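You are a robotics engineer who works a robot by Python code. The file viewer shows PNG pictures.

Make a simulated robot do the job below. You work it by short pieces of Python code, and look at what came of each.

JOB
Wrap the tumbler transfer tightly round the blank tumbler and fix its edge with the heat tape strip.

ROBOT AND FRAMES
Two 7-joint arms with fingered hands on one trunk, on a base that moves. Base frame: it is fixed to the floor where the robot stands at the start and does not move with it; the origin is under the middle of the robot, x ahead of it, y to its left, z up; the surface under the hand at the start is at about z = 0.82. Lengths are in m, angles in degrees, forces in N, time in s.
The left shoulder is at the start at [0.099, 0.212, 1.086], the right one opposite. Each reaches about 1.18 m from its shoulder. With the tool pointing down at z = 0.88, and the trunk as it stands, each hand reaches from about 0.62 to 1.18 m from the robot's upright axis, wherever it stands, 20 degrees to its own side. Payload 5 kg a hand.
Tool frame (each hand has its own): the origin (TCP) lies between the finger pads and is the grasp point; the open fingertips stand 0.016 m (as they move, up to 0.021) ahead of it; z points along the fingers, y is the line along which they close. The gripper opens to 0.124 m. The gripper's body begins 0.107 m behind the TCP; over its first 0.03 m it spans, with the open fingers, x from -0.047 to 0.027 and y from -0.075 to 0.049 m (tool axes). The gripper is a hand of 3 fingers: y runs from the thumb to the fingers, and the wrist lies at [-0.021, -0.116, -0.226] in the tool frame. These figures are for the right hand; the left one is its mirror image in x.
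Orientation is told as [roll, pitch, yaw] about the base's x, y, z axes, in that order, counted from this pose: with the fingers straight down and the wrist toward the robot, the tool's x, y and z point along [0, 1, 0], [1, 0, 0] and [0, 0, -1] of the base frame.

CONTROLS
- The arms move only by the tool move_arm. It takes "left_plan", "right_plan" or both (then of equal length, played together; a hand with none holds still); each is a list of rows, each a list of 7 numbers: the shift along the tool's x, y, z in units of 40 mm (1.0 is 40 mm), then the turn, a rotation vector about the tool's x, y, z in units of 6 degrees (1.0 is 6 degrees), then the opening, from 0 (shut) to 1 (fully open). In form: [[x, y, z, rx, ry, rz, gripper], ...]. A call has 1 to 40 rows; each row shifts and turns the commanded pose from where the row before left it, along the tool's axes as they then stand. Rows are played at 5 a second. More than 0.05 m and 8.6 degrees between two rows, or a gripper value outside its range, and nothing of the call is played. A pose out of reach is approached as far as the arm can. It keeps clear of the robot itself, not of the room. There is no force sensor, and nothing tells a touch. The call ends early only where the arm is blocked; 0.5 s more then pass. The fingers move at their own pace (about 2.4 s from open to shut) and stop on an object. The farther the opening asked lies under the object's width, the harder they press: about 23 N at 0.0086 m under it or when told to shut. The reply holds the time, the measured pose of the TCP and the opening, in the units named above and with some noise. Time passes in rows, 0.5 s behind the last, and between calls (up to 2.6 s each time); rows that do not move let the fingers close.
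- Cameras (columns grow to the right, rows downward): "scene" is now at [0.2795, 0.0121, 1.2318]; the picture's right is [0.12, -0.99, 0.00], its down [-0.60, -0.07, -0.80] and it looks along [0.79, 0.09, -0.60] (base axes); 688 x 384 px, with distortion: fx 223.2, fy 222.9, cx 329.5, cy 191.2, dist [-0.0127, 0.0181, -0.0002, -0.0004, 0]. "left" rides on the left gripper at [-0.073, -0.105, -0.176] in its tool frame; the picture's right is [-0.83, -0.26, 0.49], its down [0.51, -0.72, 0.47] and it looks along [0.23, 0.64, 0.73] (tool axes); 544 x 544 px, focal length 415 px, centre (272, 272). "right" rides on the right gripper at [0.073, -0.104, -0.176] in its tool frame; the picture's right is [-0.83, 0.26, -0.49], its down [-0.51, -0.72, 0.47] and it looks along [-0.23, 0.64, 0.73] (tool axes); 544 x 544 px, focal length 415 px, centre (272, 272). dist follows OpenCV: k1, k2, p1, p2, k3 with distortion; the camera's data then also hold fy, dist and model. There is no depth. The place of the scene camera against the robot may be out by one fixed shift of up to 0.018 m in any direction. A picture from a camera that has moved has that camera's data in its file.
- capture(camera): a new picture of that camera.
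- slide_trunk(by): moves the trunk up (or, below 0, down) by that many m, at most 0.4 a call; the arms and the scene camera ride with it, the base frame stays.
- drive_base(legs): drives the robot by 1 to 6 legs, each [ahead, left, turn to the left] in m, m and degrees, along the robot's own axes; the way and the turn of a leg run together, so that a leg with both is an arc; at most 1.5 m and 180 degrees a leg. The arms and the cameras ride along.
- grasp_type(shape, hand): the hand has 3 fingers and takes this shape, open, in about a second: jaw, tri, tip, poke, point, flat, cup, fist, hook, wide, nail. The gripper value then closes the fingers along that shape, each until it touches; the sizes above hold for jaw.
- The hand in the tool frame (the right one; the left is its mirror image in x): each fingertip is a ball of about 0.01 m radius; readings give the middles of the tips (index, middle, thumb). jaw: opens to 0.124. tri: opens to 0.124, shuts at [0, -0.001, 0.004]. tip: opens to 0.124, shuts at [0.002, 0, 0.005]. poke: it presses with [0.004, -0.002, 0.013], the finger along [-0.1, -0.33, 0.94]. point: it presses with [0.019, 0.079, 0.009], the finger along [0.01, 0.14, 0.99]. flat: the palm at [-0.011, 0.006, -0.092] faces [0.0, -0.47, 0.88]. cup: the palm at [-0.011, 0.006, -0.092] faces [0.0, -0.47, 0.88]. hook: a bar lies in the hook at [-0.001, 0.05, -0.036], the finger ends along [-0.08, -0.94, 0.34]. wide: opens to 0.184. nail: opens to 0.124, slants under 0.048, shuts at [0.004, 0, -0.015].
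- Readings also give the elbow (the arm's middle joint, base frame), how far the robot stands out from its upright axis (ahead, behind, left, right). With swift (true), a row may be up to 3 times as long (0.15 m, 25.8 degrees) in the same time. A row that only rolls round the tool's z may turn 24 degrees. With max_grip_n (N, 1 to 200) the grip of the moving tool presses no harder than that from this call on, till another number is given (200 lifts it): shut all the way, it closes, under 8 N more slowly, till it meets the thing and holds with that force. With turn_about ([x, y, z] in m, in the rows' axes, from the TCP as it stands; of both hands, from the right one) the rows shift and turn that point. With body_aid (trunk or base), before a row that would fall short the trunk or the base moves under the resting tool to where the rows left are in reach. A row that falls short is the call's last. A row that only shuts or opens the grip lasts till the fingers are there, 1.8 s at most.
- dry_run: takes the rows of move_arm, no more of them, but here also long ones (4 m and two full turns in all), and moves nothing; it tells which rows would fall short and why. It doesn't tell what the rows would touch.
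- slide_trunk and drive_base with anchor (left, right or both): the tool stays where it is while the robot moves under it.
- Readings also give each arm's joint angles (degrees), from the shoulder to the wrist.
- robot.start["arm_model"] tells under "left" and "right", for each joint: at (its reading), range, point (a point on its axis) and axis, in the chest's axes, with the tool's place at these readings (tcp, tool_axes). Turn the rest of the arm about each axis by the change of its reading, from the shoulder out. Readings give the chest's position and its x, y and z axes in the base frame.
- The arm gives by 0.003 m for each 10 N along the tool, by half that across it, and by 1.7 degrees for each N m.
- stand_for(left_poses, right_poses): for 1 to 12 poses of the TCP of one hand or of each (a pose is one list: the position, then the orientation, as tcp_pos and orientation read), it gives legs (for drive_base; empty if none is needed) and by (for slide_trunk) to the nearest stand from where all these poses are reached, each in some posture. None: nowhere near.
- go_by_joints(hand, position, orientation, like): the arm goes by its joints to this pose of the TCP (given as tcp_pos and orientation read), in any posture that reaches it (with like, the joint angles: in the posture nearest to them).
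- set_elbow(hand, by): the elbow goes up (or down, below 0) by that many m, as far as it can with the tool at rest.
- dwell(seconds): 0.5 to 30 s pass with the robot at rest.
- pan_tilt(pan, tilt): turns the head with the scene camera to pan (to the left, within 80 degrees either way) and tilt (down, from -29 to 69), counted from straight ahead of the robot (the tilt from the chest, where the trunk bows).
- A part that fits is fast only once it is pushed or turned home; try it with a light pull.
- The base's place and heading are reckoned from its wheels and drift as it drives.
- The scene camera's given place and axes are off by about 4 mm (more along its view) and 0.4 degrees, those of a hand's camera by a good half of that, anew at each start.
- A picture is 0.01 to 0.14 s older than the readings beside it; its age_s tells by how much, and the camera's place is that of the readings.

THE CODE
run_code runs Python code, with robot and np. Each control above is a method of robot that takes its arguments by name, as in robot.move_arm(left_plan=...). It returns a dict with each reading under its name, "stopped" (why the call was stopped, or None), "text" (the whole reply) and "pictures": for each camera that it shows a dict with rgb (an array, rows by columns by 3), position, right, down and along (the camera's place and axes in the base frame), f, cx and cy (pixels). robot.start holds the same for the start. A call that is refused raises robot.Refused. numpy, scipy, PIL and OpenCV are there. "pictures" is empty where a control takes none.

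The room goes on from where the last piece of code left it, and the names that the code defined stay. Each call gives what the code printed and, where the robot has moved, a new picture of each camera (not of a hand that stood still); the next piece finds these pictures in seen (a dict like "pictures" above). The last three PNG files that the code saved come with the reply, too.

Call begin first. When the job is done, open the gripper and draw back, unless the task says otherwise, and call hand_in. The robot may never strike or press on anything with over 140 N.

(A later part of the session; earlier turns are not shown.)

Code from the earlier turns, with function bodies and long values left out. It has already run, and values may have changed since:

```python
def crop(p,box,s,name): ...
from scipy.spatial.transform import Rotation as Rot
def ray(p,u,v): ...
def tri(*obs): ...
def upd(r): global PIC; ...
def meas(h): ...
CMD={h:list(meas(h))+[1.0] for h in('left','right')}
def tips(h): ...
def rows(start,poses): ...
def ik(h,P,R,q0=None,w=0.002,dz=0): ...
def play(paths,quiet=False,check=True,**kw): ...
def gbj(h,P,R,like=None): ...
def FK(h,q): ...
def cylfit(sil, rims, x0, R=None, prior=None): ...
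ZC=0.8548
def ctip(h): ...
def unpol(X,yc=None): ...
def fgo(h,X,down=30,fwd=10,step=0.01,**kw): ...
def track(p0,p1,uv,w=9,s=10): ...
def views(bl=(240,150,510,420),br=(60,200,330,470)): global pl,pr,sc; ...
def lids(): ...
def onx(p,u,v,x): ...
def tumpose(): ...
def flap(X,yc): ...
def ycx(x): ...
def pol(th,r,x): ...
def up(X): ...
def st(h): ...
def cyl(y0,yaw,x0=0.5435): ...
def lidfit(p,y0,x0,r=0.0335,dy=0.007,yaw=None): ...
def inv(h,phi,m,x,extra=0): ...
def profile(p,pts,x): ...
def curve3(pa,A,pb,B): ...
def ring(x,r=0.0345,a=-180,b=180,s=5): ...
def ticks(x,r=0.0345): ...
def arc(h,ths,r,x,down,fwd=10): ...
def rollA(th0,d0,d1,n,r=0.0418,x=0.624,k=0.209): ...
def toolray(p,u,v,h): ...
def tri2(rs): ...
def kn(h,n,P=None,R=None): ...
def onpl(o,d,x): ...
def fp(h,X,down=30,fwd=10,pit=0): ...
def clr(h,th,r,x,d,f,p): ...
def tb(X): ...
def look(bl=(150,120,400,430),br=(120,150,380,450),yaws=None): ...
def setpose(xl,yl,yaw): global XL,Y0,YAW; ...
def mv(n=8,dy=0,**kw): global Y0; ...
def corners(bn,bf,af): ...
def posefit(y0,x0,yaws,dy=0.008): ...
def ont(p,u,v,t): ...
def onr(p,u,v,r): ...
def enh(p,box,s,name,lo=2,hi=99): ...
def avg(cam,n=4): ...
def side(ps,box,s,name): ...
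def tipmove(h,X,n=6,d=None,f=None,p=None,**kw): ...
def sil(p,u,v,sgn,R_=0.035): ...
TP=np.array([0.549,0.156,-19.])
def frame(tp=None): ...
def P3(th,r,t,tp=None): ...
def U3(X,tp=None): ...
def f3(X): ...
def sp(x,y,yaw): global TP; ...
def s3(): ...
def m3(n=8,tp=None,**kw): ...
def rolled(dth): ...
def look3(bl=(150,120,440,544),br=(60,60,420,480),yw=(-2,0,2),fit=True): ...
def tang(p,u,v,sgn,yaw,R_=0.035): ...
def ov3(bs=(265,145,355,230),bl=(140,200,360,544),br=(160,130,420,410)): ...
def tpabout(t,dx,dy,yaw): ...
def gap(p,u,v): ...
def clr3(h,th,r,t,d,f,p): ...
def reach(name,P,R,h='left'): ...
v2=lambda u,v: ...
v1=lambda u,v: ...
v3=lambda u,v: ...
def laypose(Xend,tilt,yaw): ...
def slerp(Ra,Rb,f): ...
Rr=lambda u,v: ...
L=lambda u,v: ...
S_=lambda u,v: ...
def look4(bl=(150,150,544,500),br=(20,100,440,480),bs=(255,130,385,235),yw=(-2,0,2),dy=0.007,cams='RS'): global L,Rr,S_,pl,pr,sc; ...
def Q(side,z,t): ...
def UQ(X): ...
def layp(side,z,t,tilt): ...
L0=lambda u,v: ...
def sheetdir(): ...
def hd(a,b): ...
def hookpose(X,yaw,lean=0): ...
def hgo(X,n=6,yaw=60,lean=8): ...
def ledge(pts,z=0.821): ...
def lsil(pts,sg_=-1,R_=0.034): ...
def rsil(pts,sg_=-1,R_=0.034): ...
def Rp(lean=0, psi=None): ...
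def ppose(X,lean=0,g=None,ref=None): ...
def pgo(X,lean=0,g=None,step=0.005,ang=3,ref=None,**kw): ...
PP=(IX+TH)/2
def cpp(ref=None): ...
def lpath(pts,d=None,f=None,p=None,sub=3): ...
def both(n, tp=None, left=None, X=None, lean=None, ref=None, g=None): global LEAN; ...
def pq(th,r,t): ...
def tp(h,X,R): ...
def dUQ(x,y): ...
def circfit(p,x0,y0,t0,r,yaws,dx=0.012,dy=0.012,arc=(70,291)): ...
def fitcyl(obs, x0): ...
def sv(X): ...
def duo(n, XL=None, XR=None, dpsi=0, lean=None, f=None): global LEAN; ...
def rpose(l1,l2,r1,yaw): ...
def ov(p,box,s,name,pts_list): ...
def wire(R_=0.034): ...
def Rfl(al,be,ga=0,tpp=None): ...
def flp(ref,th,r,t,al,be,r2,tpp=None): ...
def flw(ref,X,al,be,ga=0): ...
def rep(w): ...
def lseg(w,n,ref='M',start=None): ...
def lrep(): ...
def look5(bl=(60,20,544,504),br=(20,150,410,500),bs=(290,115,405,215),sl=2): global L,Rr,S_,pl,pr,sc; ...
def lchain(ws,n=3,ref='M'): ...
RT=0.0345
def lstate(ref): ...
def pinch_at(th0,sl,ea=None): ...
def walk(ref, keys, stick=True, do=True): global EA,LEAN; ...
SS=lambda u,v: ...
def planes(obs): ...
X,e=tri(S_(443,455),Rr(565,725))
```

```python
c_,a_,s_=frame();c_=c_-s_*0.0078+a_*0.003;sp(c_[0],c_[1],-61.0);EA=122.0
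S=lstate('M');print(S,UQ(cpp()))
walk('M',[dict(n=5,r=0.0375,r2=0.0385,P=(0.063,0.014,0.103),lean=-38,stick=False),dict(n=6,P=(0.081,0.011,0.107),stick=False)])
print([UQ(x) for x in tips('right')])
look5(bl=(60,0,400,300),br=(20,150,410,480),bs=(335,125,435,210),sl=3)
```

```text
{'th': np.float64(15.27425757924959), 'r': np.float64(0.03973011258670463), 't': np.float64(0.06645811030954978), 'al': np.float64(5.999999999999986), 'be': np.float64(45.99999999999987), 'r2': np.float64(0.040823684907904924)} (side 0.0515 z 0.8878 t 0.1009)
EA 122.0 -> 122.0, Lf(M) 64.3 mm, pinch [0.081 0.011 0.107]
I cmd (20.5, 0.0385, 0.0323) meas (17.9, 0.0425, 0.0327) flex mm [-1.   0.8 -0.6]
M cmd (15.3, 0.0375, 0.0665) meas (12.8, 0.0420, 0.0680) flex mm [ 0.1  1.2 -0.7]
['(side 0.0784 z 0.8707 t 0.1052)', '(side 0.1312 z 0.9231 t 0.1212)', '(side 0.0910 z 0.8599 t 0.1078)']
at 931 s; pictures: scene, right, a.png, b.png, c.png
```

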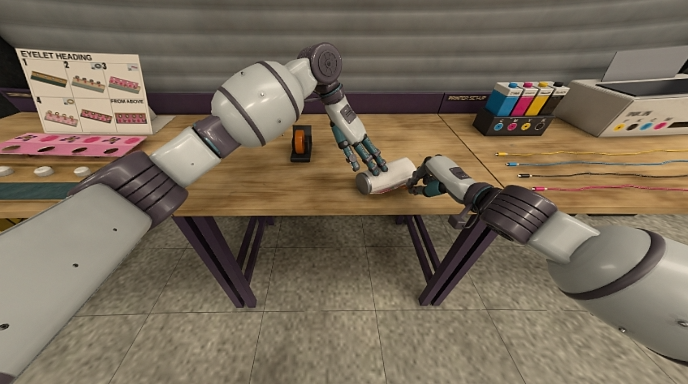

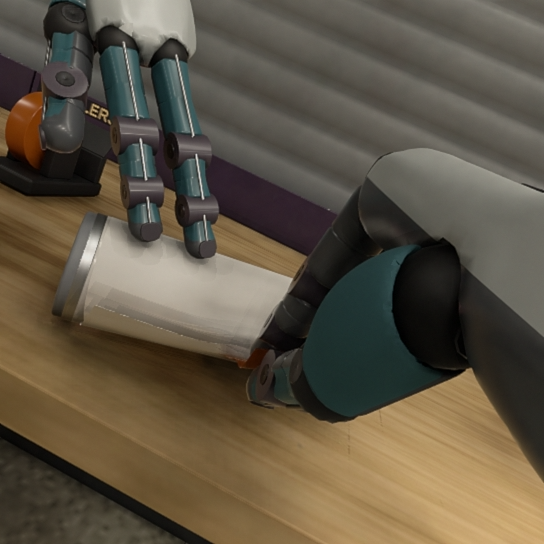

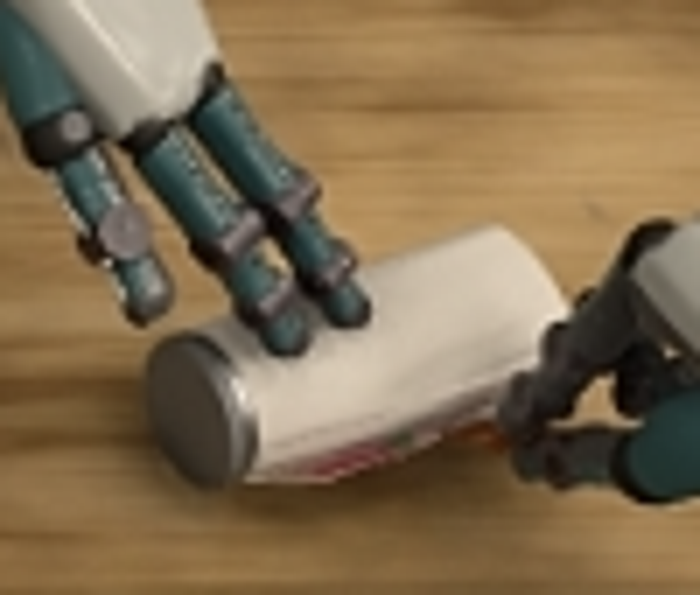

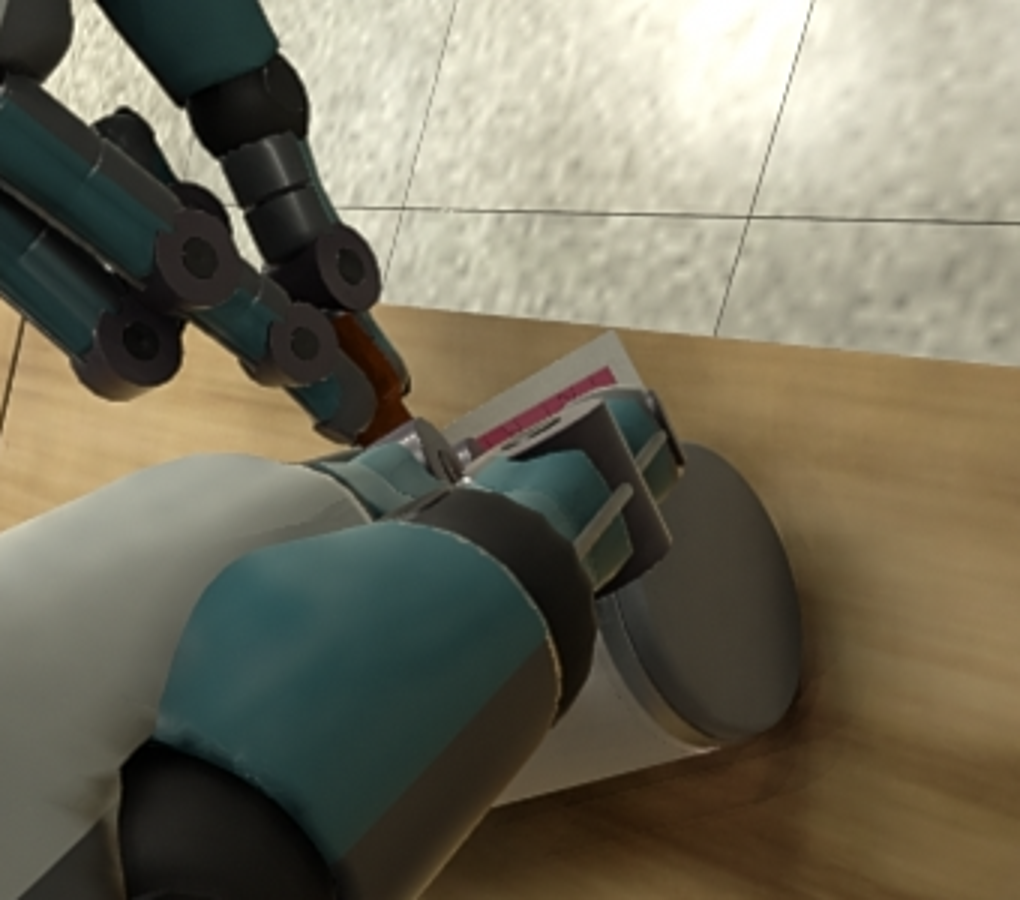

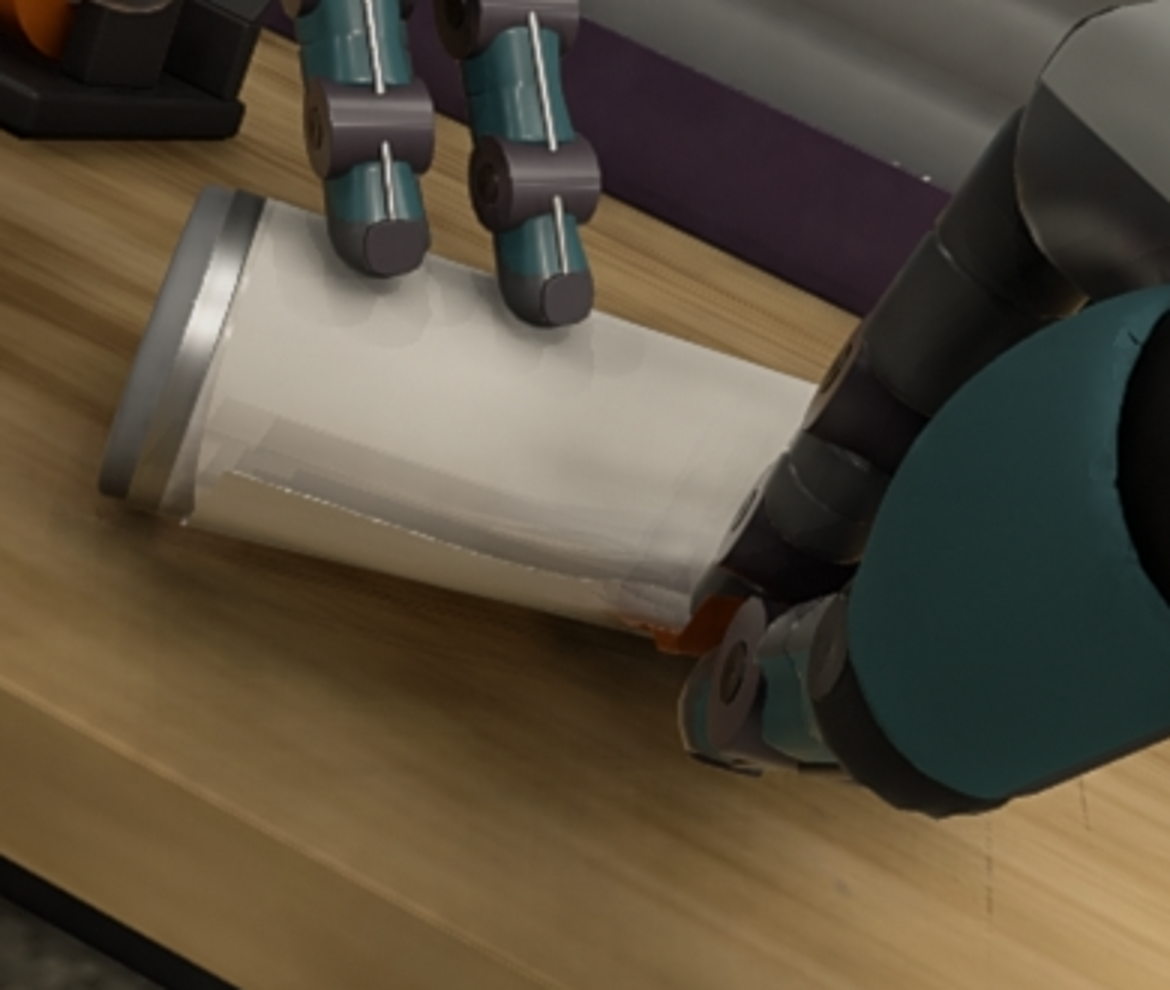

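```python
X,e=tri(L(612,331),Rr(228,472));print('B near corner',UQ(X),f3(X),e)
print('body',rsil([(266,198),(275,201)])[1],rsil([(160,512),(175,516)],1)[1])
print('A left sil',rsil([(280,202),(815,384)],R_=0.0345))
print('scene left',hd(tang(*S_(375,262),-1,-61,0.0345),tang(*S_(490,228),-1,-61,0.0345)),UQ(np.r_[tang(*S_(375,262),-1,-61,0.0345),ZC]),UQ(np.r_[tang(*S_(490,228),-1,-61,0.0345),ZC]))
print('L left',lsil([(495,806),(705,753)],-1,0.0345))
sc=avg('scene',8);crop(sc,(360,155,425,200),15,'a.png');pr=avg('right',4);crop(pr,(150,300,300,390),7,'b.png')
```

```text
B near corner (side 0.0631 z 0.8622 t 0.0190) (83.3, 0.0635, 0.0190) [0.0011, 0.0011]
body (side -0.0030 z 0.8548 t 0.0129) (side -0.0038 z 0.8548 t 0.0129)
A left sil (-61.1, '(side -0.0017 z 0.8548 t 0.0157)', '(side -0.0013 z 0.8548 t 0.1454)')
scene left -65.4 (side -0.0004 z 0.8548 t 0.1188) (side 0.0045 z 0.8548 t 0.1837)
L left (118.6, '(side -0.0036 z 0.8548 t 0.0836)', '(side -0.0040 z 0.8548 t 0.0160)')
at 932 s; pictures: a.png, b.png
```

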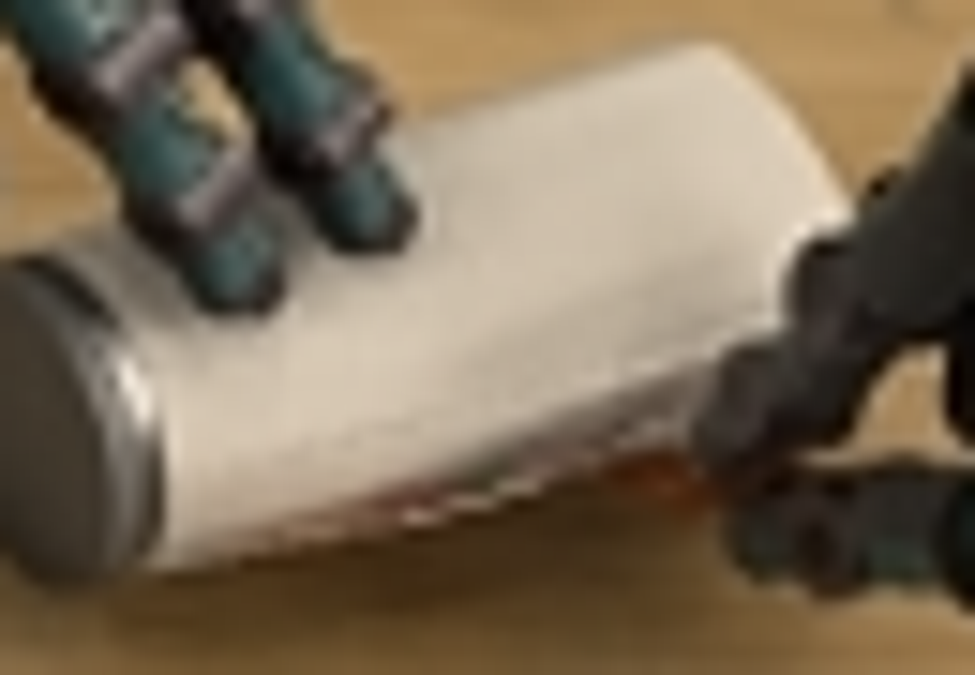

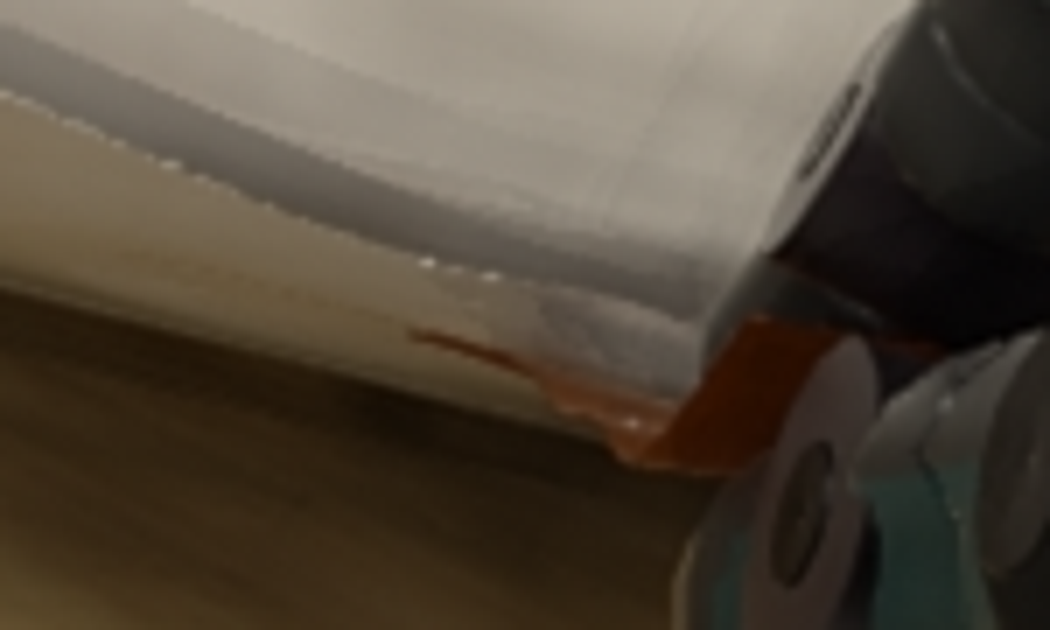

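```python
c_,a_,s_=frame();c_=c_-s_*0.0028;sp(c_[0],c_[1],-61.2);EA=130.0;LTP=0.022
S=lstate('M');print(S,UQ(cpp()))
walk('M',[dict(n=4,th=15,r=0.040,r2=0.040,al=3,B=(132,0.005,0.099),lean=-34),dict(n=6,th=10,al=2,B=(113,0.004,0.096),lean=-22)])
print([UQ(x) for x in tips('right')])
look5(bl=(60,0,400,300),br=(20,150,410,480),bs=(335,125,435,210),sl=3)
```

```text
{'th': np.float64(18.986911954750564), 'r': np.float64(0.03825678534275382), 't': np.float64(0.06650196334843947), 'al': np.float64(6.200000000000002), 'be': np.float64(45.99999999999987), 'r2': np.float64(0.039520492411925456)} (side 0.0834 z 0.8658 t 0.1073)
EA 130.0 -> 118.8, Lf(M) 65.5 mm, pinch [0.0582 0.0489 0.096 ]
I cmd (11.7, 0.0400, 0.0320) meas (9.6, 0.0430, 0.0322) flex mm [-1.   0.8 -0.6]
M cmd (10.0, 0.0400, 0.0663) meas (7.9, 0.0428, 0.0676) flex mm [-0.2  1.4 -0.1]
['(side 0.0538 z 0.9082 t 0.0952)', '(side 0.0928 z 0.9745 t 0.1097)', '(side 0.0692 z 0.9020 t 0.0962)']
at 934 s; pictures: scene, right, left, a.png, b.png, c.png
```

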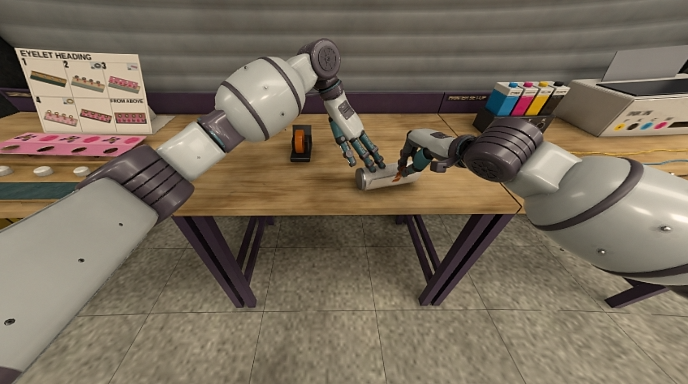

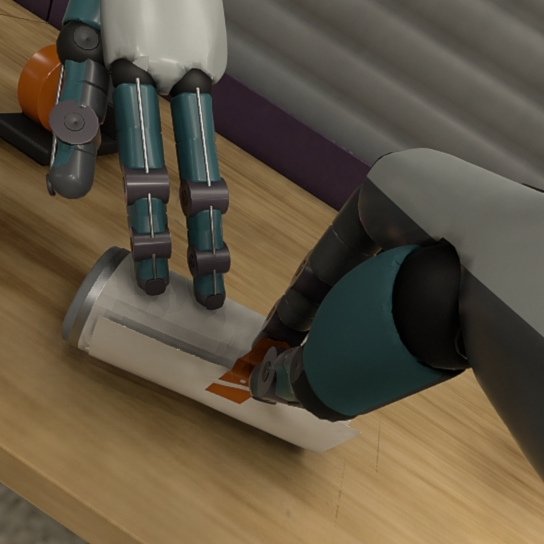

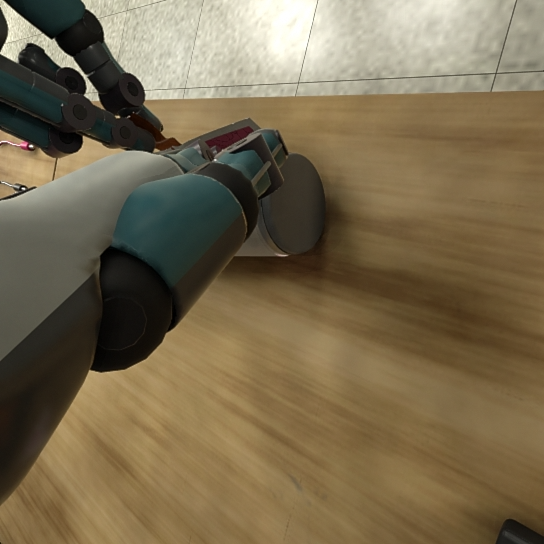

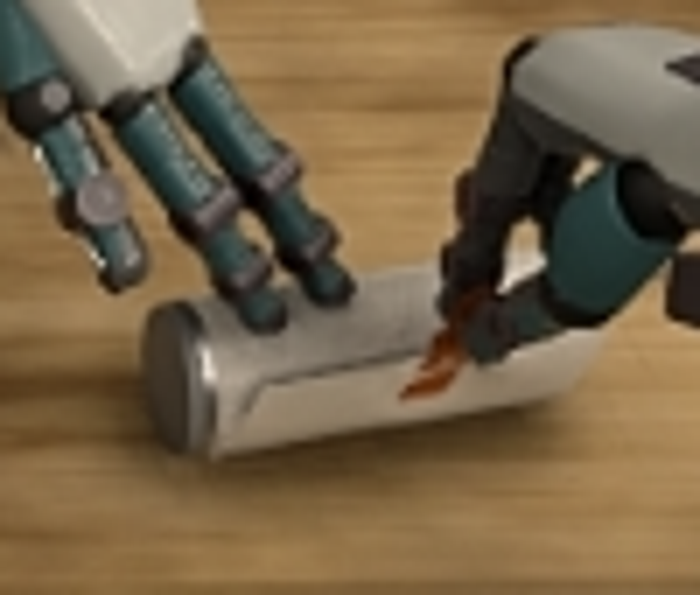

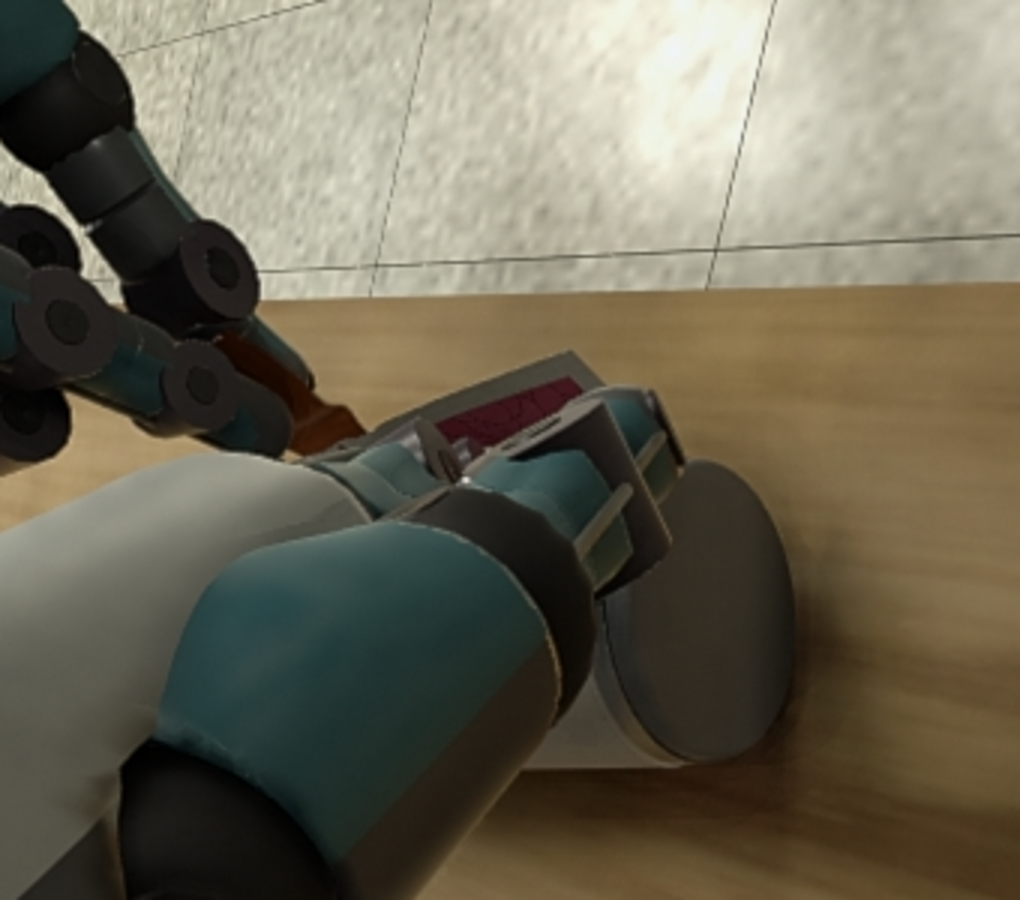

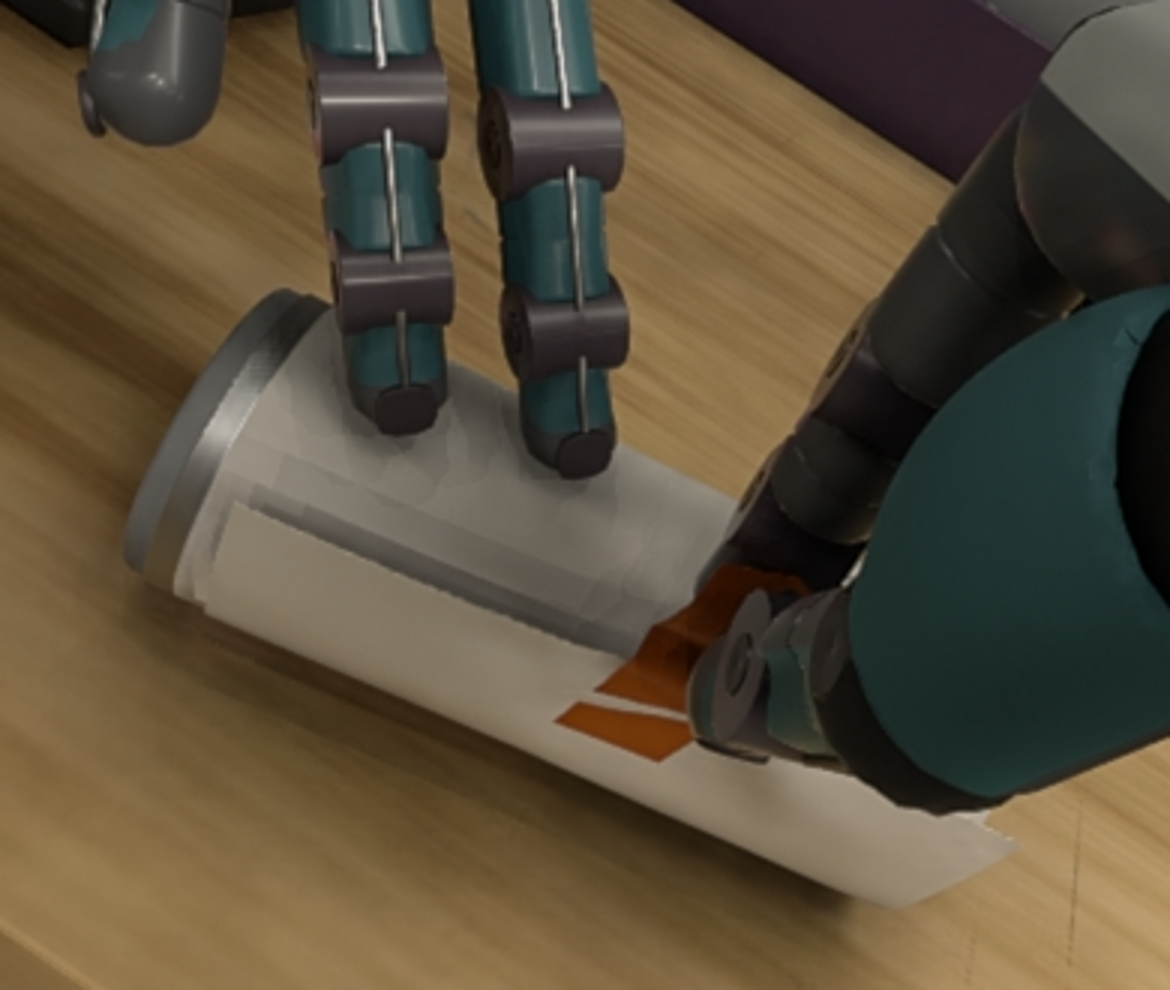

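```python
print(TP)
ob=[(Rr(332,306),-1,.034),(Rr(175,594),1,.034),(Rr(480,379),-1,.0348),(Rr(735,503),-1,.0348),(Rr(230,626),1,.0348),(Rr(550,762),1,.0348),(Rr(885,904),1,.0348),(L(528,768),-1,.0348),(L(675,768),-1,.0348),(S_(375,276),-1,.0348),(S_(435,265),-1,.0348),(S_(250,452),1,.0348),(S_(540,403),1,.0348)]
print(planes(ob));print(planes(ob[:9]))
print('A left sil',rsil([(480,379),(735,503)],R_=0.0345))
print('B right sil',rsil([(230,626),(885,904)],1,0.0345))
print('L left',lsil([(528,768),(675,768)],-1,0.0345))
X,e=tri(L(571,351),Rr(237,503));print('B near corner',UQ(X),f3(X),e)
X,e=tri(S_(400,398),Rr(555,720));print('tape end',UQ(X),f3(X),e)
X,e=tri(S_(605,338),Rr(1019,846));print('B far corner',UQ(X),f3(X),e)
```

```text
[  0.6583  -0.0063 -61.2   ]
(array([-16.6,  -1.9,  28.3,  -5.1]), array([ 0.6, -0.5, -0.3, -0.2,  0.2, -0.1, -0.5, -0.6,  0.4, -1.2, -0.1,  0.1, -0.5]))
(array([-16.9,  -2. ,  29.3,  -4.1]), array([ 0.5, -0.4, -0.5, -0.4,  0.3, -0. , -0.4, -0.4,  0.3]))
A left sil (-77.2, '(side 0.0013 z 0.8548 t 0.0545)', '(side 0.0190 z 0.8548 t 0.1161)')
B right sil (-76.8, '(side -0.0074 z 0.8548 t 0.0209)', '(side 0.0338 z 0.8548 t 0.1682)')
L left (103.3, '(side 0.0023 z 0.8548 t 0.0793)', '(side -0.0109 z 0.8548 t 0.0317)')
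B near corner (side 0.0403 z 0.8865 t 0.0115) (51.8, 0.0512, 0.0115) [0.0, 0.0]
tape end (side 0.0525 z 0.8642 t 0.0777) (79.9, 0.0533, 0.0777) [0.0007, 0.0007]
B far corner (side 0.0622 z 0.8624 t 0.1867) (83.0, 0.0627, 0.1867) [0.0003, 0.0003]
at 934 s; pictures: none, as the robot has not moved
```

```python
c_,a_,s_=frame();c_=c_-s_*0.0147+a_*0.002;sp(c_[0],c_[1],-77.0);EA=120.0
RHO=0.0087;OFF=np.array([0.003,0.001])
def belt(th0,tot,lean):
    q=np.radians(th0);wr=max(0,np.radians(90-lean-th0));st=max(0,tot-RT*(np.pi-q)-RHO*wr);n=np.array([np.sin(q),np.cos(q)]);tau=np.array([-np.cos(q),np.sin(q)])
    C=(RT+RHO)*n+st*tau;d=np.radians(-90-lean);return C+RHO*np.array([np.sin(d),np.cos(d)]),C,st
def rseq(keys):
    # keys: (n,side,dz,t,lean) for the commanded pinch, orientation blended from the present one
    out=[];P0,R0_,g=CMD['right'];x0=P0+R0_@PP
    for k in keys:
        n=k[0];x1=Q(k[1],ZC+k[2],k[3]);R1=Rp(k[4]);rv=Rot.from_matrix(R1@R0_.T).as_rotvec()
        for u in np.linspace(0,1,n+1)[1:]:
            R_=Rot.from_rotvec(rv*u).as_matrix()@R0_;out.append([x0+(x1-x0)*u-R_@PP,R_,g if len(k)<6 else g+(k[5]-g)*u])
        x0,R0_,g=x1,R1,out[-1][2]
    return out
print(lstate('M'),UQ(cpp()),UQ(meas('right')[0]+meas('right')[1]@PP))
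print(UQ(tri(L(571,351),Rr(237,503))[0]),UQ(tri(S_(400,398),Rr(555,720))[0]))
for th0,tot in ((103,0.1057),(85,0.106),(70,0.108),(60,0.109),(47,0.110),(30,0.110),(16,0.110)): print(th0,[np.round(x,4) for x in belt(th0,tot,-16)])
S=lstate('M')
Ls,_=walk('M',[dict(n=2,r=0.0402,r2=0.046,stick=False),dict(n=4,al=3,stick=False),dict(n=2,r2=0.042,stick=False)],do=False)
p=belt(96,0.1055,-18)[0]-OFF;p2=belt(86,0.106,-16)[0]-OFF
Rs=rseq([(4,p[0],p[1],0.102,-18),(4,p2[0],p2[1],0.096,-16)])
print(robot.dry_run(left_plan=rows(CMD['left'],Ls),right_plan=rows(CMD['right'],Rs))['text'])
rep(Ls[-1]);print(ik('right',*Rs[-1][:2])[:3])
```

```text
{'th': np.float64(4.81475782283052), 'r': np.float64(0.039531807072511256), 't': np.float64(0.06777284906413757), 'al': np.float64(17.799999999999994), 'be': np.float64(45.99999999999987), 'r2': np.float64(0.04152971514969426)} (side 0.0446 z 0.9037 t 0.1103) (side 0.0469 z 0.9052 t 0.1109)
(side 0.0503 z 0.8865 t 0.0241) (side 0.0441 z 0.8642 t 0.0912)
103 [array([0.047 , 0.0501]), array([0.0553, 0.0477]), np.float64(0.0589)]
85 [array([0.0307, 0.0516]), array([0.0391, 0.0492]), np.float64(0.0456)]
70 [array([0.0198, 0.0513]), array([0.0282, 0.0489]), np.float64(0.0363)]
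60 [array([0.0142, 0.0498]), array([0.0225, 0.0474]), np.float64(0.0298)]
47 [array([0.0089, 0.0472]), array([0.0173, 0.0448]), np.float64(0.021)]
30 [array([0.0062, 0.0439]), array([0.0146, 0.0415]), np.float64(0.0081)]
16 [array([0.0035, 0.0439]), array([0.0119, 0.0415]), np.int64(0)]
EA 120.0 -> 120.0, Lf(M) 69.4 mm, pinch [0.0446 0.0489 0.1103]
every row is in reach
left fingertips at the last pose, as now bent (base frame): [[0.653, 0.077, 0.896], [0.651, 0.041, 0.895], [0.679, 0.128, 0.93]]
right fingertips at the last pose, as now bent (base frame): [[0.628, 0.015, 0.908], [0.594, 0.004, 0.977], [0.611, 0.015, 0.903]]
I(7.1, 0.0420, 0.0335) M(4.8, 0.0402, 0.0678) T(-11.8, 0.0756, -0.0230) f [ 0.62  0.4  -0.68] wr (side -0.1366 z 1.1579 t -0.0460) cam (side -0.1149 z 1.0857 t -0.1221) (array([ 110.,    9.,  -60.,   58.,   85.,  -96., -102.]), np.float64(0.0), np.float64(0.0))
(array([ 80.,  48., -44., 122.,  30., -80.,  56.]), np.float64(0.0), np.float64(0.0))
at 935 s; pictures: scene
```

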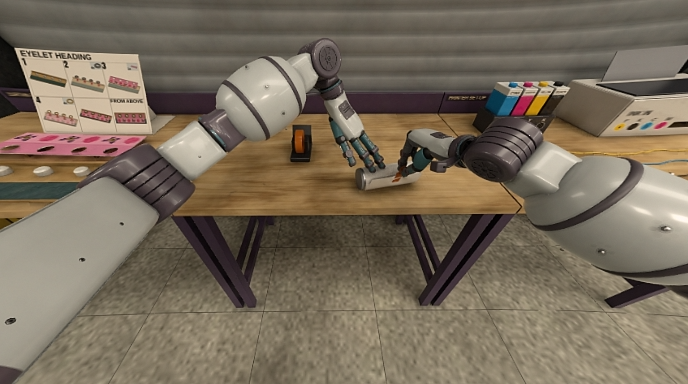

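```python
Ls,_=walk('M',[dict(n=2,r=0.0402,r2=0.046,stick=False),dict(n=4,al=5,stick=False),dict(n=2,r2=0.0425,stick=False)],do=False)
play({'left':Ls,'right':Rs},quiet=True);LEAN=-16;lrep()
print([UQ(x) for x in tips('right')])
look5(bl=(60,0,400,300),br=(20,180,410,480),bs=(335,130,435,210),sl=3)
```

```text
EA 120.0 -> 120.0, Lf(M) 69.4 mm, pinch [0.0446 0.0489 0.1103]
I cmd (8.6, 0.0425, 0.0336) meas (6.7, 0.0458, 0.0312) flex mm [-1.   0.8 -0.6]
M cmd (4.8, 0.0402, 0.0678) meas (1.4, 0.0419, 0.0655) flex mm [-0.6  0.1  1.2]
['(side 0.0222 z 0.9087 t 0.0967)', '(side 0.0553 z 0.9775 t 0.1115)', '(side 0.0378 z 0.9046 t 0.0988)']
at 937 s; pictures: scene, right, left, a.png, b.png, c.png
```

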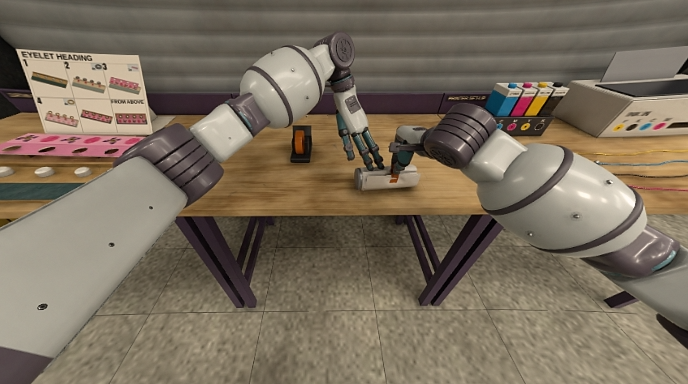

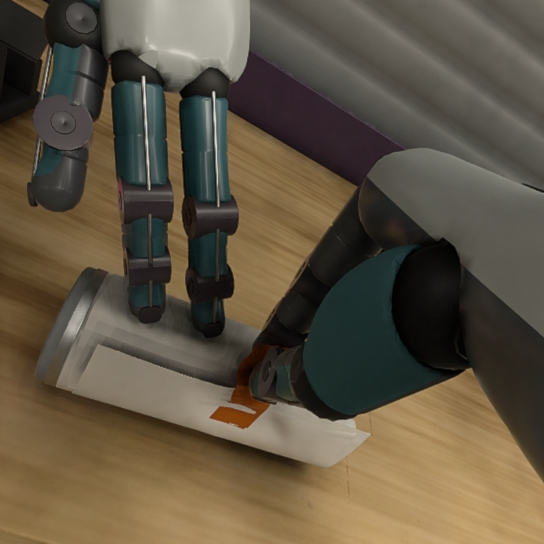

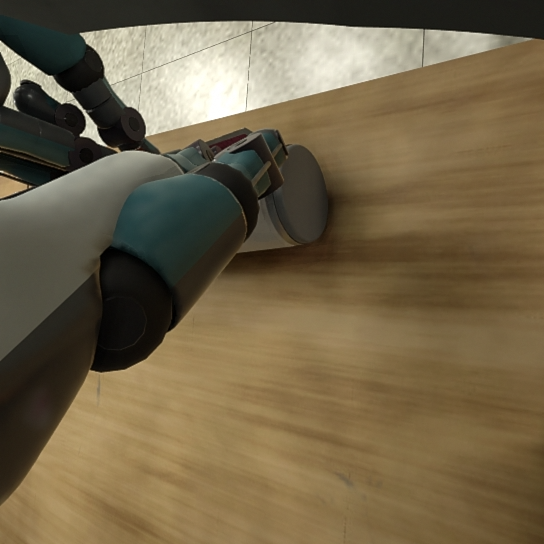

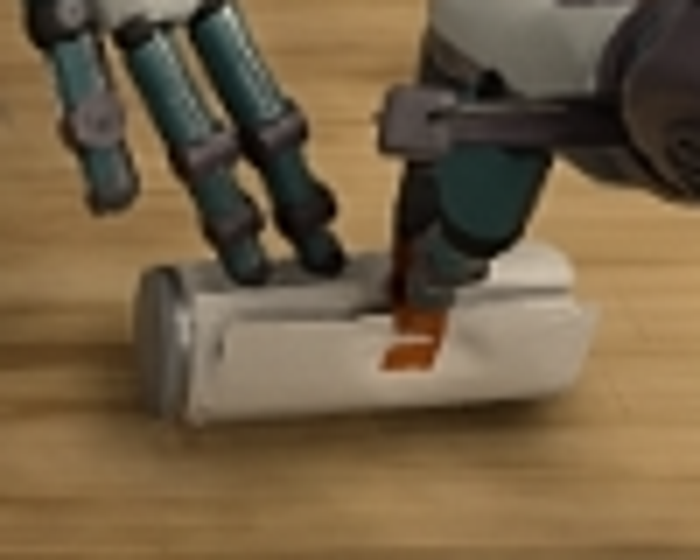

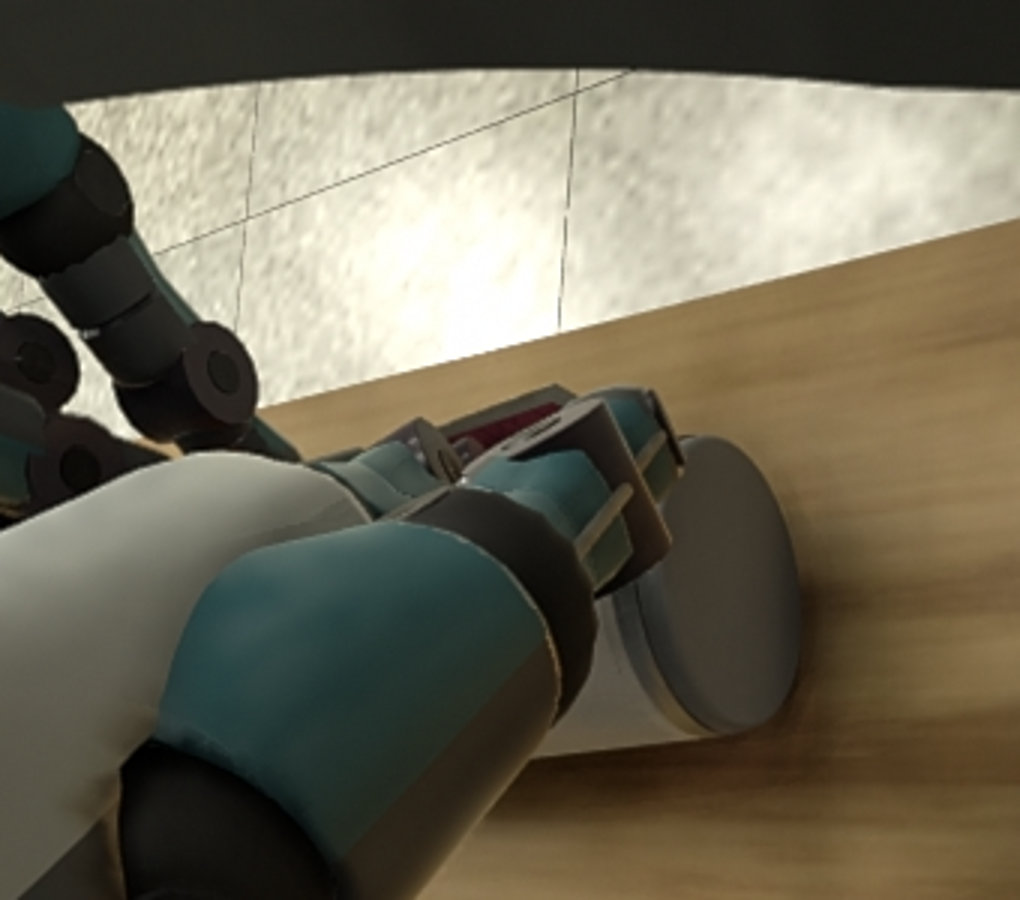

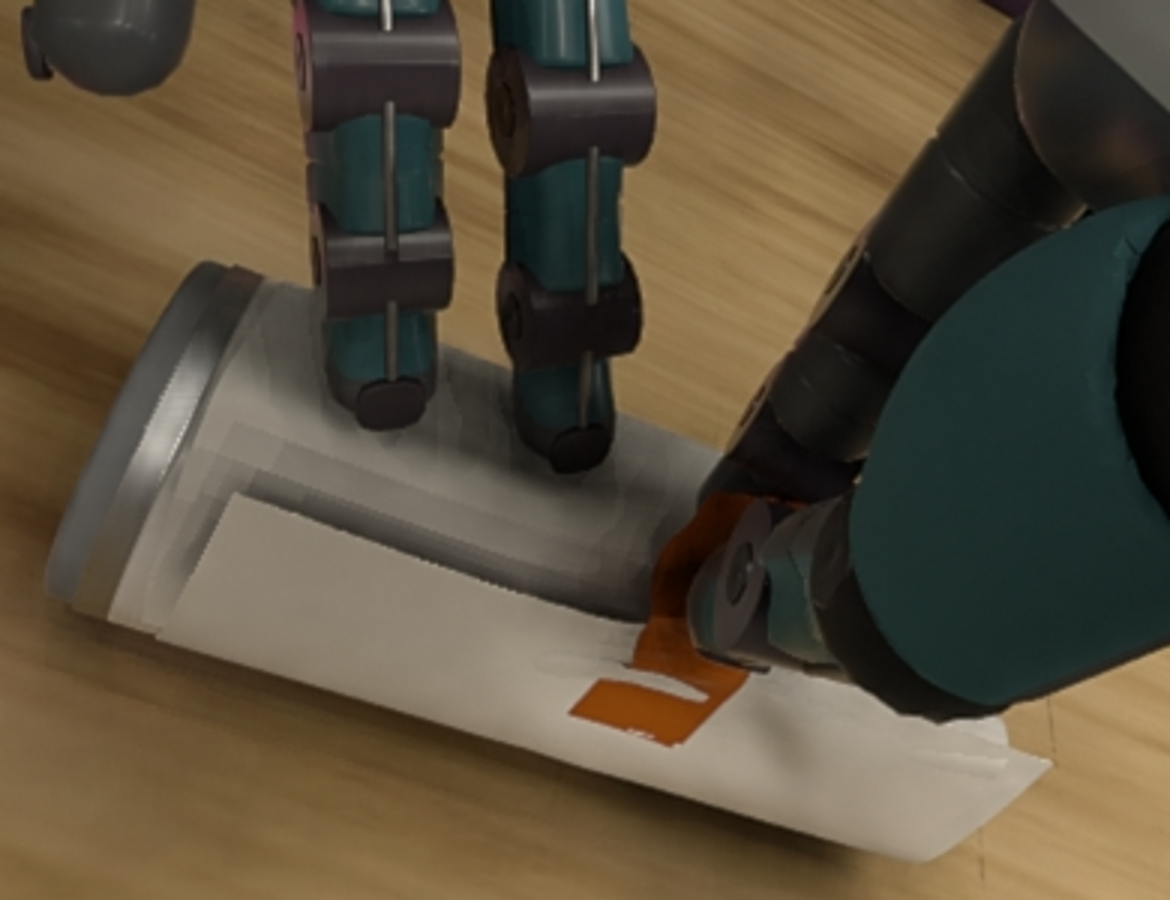

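```python
print(TP)
ob=[(Rr(264,276),-1,.034),(Rr(110,619),1,.034),(Rr(470,354),-1,.0348),(Rr(720,453),-1,.0348),(Rr(170,643),1,.0348),(Rr(550,765),1,.0348),(Rr(915,859),1,.0348),(L(535,757),-1,.0348),(L(695,738),-1,.0348),(S_(200,262),-1,.0348),(S_(540,245),-1,.0348),(S_(230,421),1,.0348),(S_(540,398),1,.0348)]
print(planes(ob));print(planes(ob[:9]))
print('body',rsil([(264,276),(270,279)])[1],rsil([(110,619),(150,631)],1))
print('A left sil',rsil([(470,354),(720,453)],R_=0.0345))
print('B right sil',rsil([(170,643),(915,859)],1,0.0345))
print('L left',lsil([(535,757),(695,738)],-1,0.0345))
X,e=tri(L(556,384),Rr(236,492));print('B near corner',UQ(X),f3(X),e)
X,e=tri(S_(380,370),Rr(569,713));print('tape end near',UQ(X),f3(X),e)
X,e=tri(S_(432,370),Rr(674,746));print('tape end far',UQ(X),f3(X),e)
X,e=tri(S_(600,312),Rr(1052,763));print('B far corner',UQ(X),f3(X),e)
for uv in ((236,492),(640,622),(1052,763)):
    o,d=ray(*Rr(*uv));print([UQ(o+d*k) for k in np.arange(0.15,0.35,0.006) if 0.040<U3(o+d*k)[1]<0.056 and U3(o+d*k)[0]>10])
sc=avg('scene',8);crop(sc,(350,155,428,200),14,'a.png');pr=avg('right',4);crop(pr,(170,340,390,480),5,'b.png')
```

```text
[  0.6721  -0.0009 -77.    ]
(array([-6.5,  0.9, 14.4, -3. ]), array([ 0.6, -1.2,  0.3,  0.2, -1. ,  1.1, -1. , -0.9, -0. , -1. , -0.8,  1.4, -0.5]))
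(array([-6.6,  1.7, 15.4, -1.2]), array([-0. , -0.7, -0.3, -0.5, -0.5,  1.3, -1. , -0.4,  0.1]))
body (side -0.0065 z 0.8548 t 0.0139) (-85.2, '(side -0.0072 z 0.8548 t 0.0070)', '(side -0.0062 z 0.8548 t 0.0140)')
A left sil (-85.6, '(side -0.0004 z 0.8548 t 0.0557)', '(side 0.0083 z 0.8548 t 0.1130)')
B right sil (-84.8, '(side -0.0051 z 0.8548 t 0.0178)', '(side 0.0165 z 0.8548 t 0.1754)')
L left (95.2, '(side 0.0022 z 0.8548 t 0.0692)', '(side -0.0045 z 0.8548 t 0.0203)')
B near corner (side 0.0326 z 0.8942 t 0.0162) (39.7, 0.0511, 0.0162) [0.001, 0.001]
tape end near (side 0.0392 z 0.8605 t 0.0857) (81.7, 0.0396, 0.0857) [0.0001, 0.0001]
tape end far (side 0.0402 z 0.8566 t 0.1095) (87.4, 0.0402, 0.1095) [0.0005, 0.0005]
B far corner (side 0.0447 z 0.8797 t 0.1812) (60.9, 0.0512, 0.1812) [0.0014, 0.0014]
['(side 0.0337 z 0.8964 t 0.0168)', '(side 0.0301 z 0.8916 t 0.0173)', '(side 0.0265 z 0.8869 t 0.0177)']
['(side 0.0382 z 0.8909 t 0.0857)', '(side 0.0350 z 0.8863 t 0.0880)', '(side 0.0318 z 0.8818 t 0.0903)']
['(side 0.0451 z 0.8816 t 0.1813)', '(side 0.0427 z 0.8778 t 0.1852)', '(side 0.0403 z 0.8739 t 0.1891)', '(side 0.0379 z 0.8701 t 0.1931)']
at 937 s; pictures: a.png, b.png
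```

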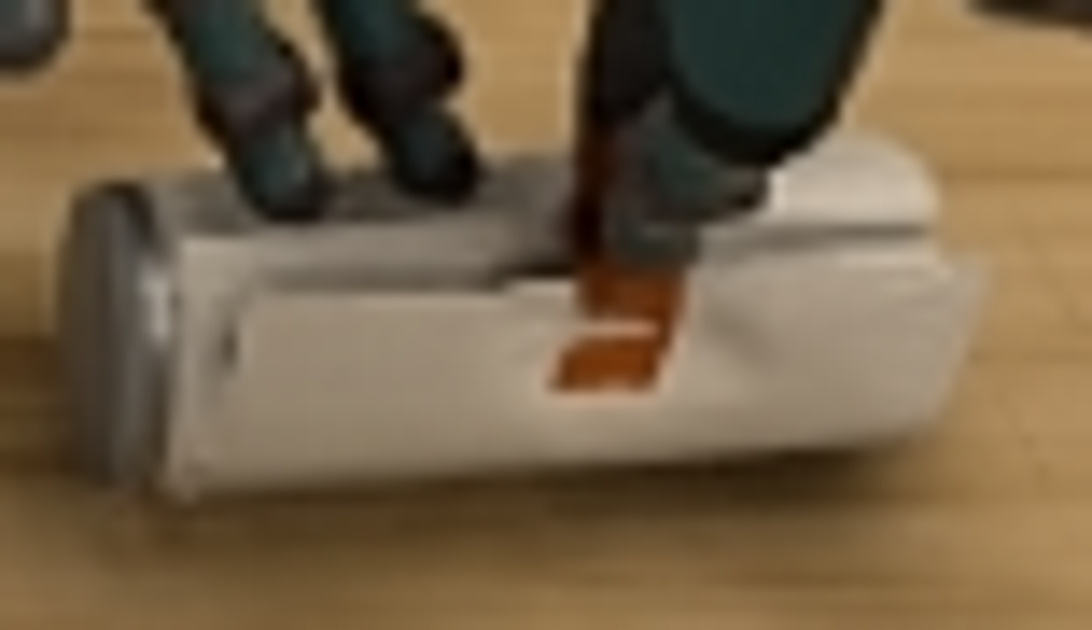

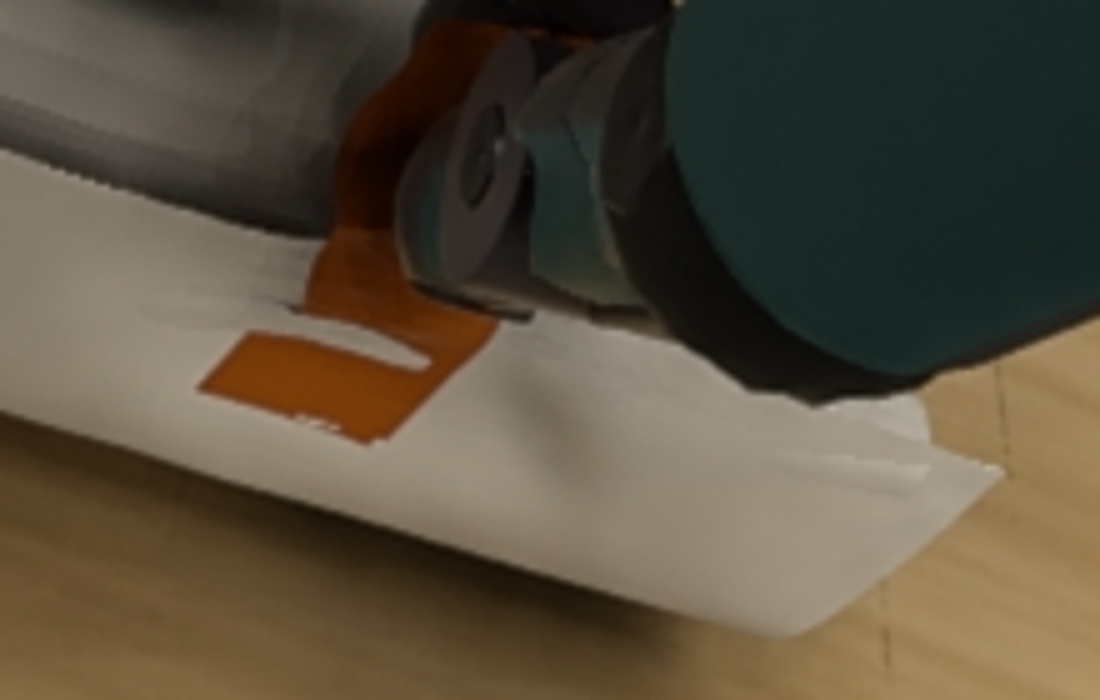

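```python
c_,a_,s_=frame();c_=c_-s_*0.0078-a_*0.0025;sp(c_[0],c_[1],-85.0);EA=120.0
def rtr(keys):
    out=[];P0,R_,g=CMD['right'];x0=P0+R_@PP
    for k in keys:
        x1=Q(k[1],ZC+k[2],k[3])
        for u in np.linspace(0,1,k[0]+1)[1:]: out.append([x0+(x1-x0)*u-R_@PP,R_,g])
        x0=x1
    return out
pm=meas('right')[0]+meas('right')[1]@PP;off=sv(pm)-sv(cpp());print(UQ(cpp()),UQ(pm),off,lstate('M'))
tq=sv(cpp())[2]
ks=[]
for th0,tot in ((68,0.1085),(58,0.109),(50,0.1095)):
    p=belt(th0,tot,-16)[0];ks.append((2,p[0]-0.001,p[1]-0.0005,tq));print(p)
S=lstate('M')
Ls,_=walk('M',[dict(n=2,r=0.0392,th=S['th']+1,stick=False),dict(n=4,th=S['th']+2,stick=False)],do=False)
play({'left':Ls,'right':rtr(ks)},quiet=True);lrep()
print([UQ(x) for x in tips('right')],[f3(x) for x in tips('right')])
look5(bl=(60,0,400,300),br=(20,180,410,500),bs=(335,130,435,210),sl=3)
```

```text
(side 0.0222 z 0.9055 t 0.1026) (side 0.0233 z 0.9063 t 0.1040) [0.0011 0.0008 0.0014] {'th': np.float64(1.8377977566478056), 'r': np.float64(0.04007876083667859), 't': np.float64(0.07114410204070978), 'al': np.float64(12.999999999999998), 'be': np.float64(45.99999999999987), 'r2': np.float64(0.04297436098885088)}
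[0.0185 0.0513]
[0.0133 0.0492]
[0.0101 0.0476]
EA 120.0 -> 120.0, Lf(M) 69.9 mm, pinch [0.0222 0.0507 0.1026]
I cmd (13.9, 0.0430, 0.0378) meas (11.6, 0.0464, 0.0377) flex mm [-1.   0.8 -0.6]
M cmd (3.8, 0.0392, 0.0711) meas (1.4, 0.0442, 0.0718) flex mm [ 0.2  0.4 -1.8]
['(side 0.0035 z 0.9044 t 0.1037)', '(side 0.0350 z 0.9747 t 0.1218)', '(side 0.0188 z 0.9008 t 0.1076)'] ['(4.1, 0.0497, 0.1037)', '(16.3, 0.1249, 0.1218)', '(22.2, 0.0497, 0.1076)']
at 940 s; pictures: scene, right, a.png, b.png, c.png
```

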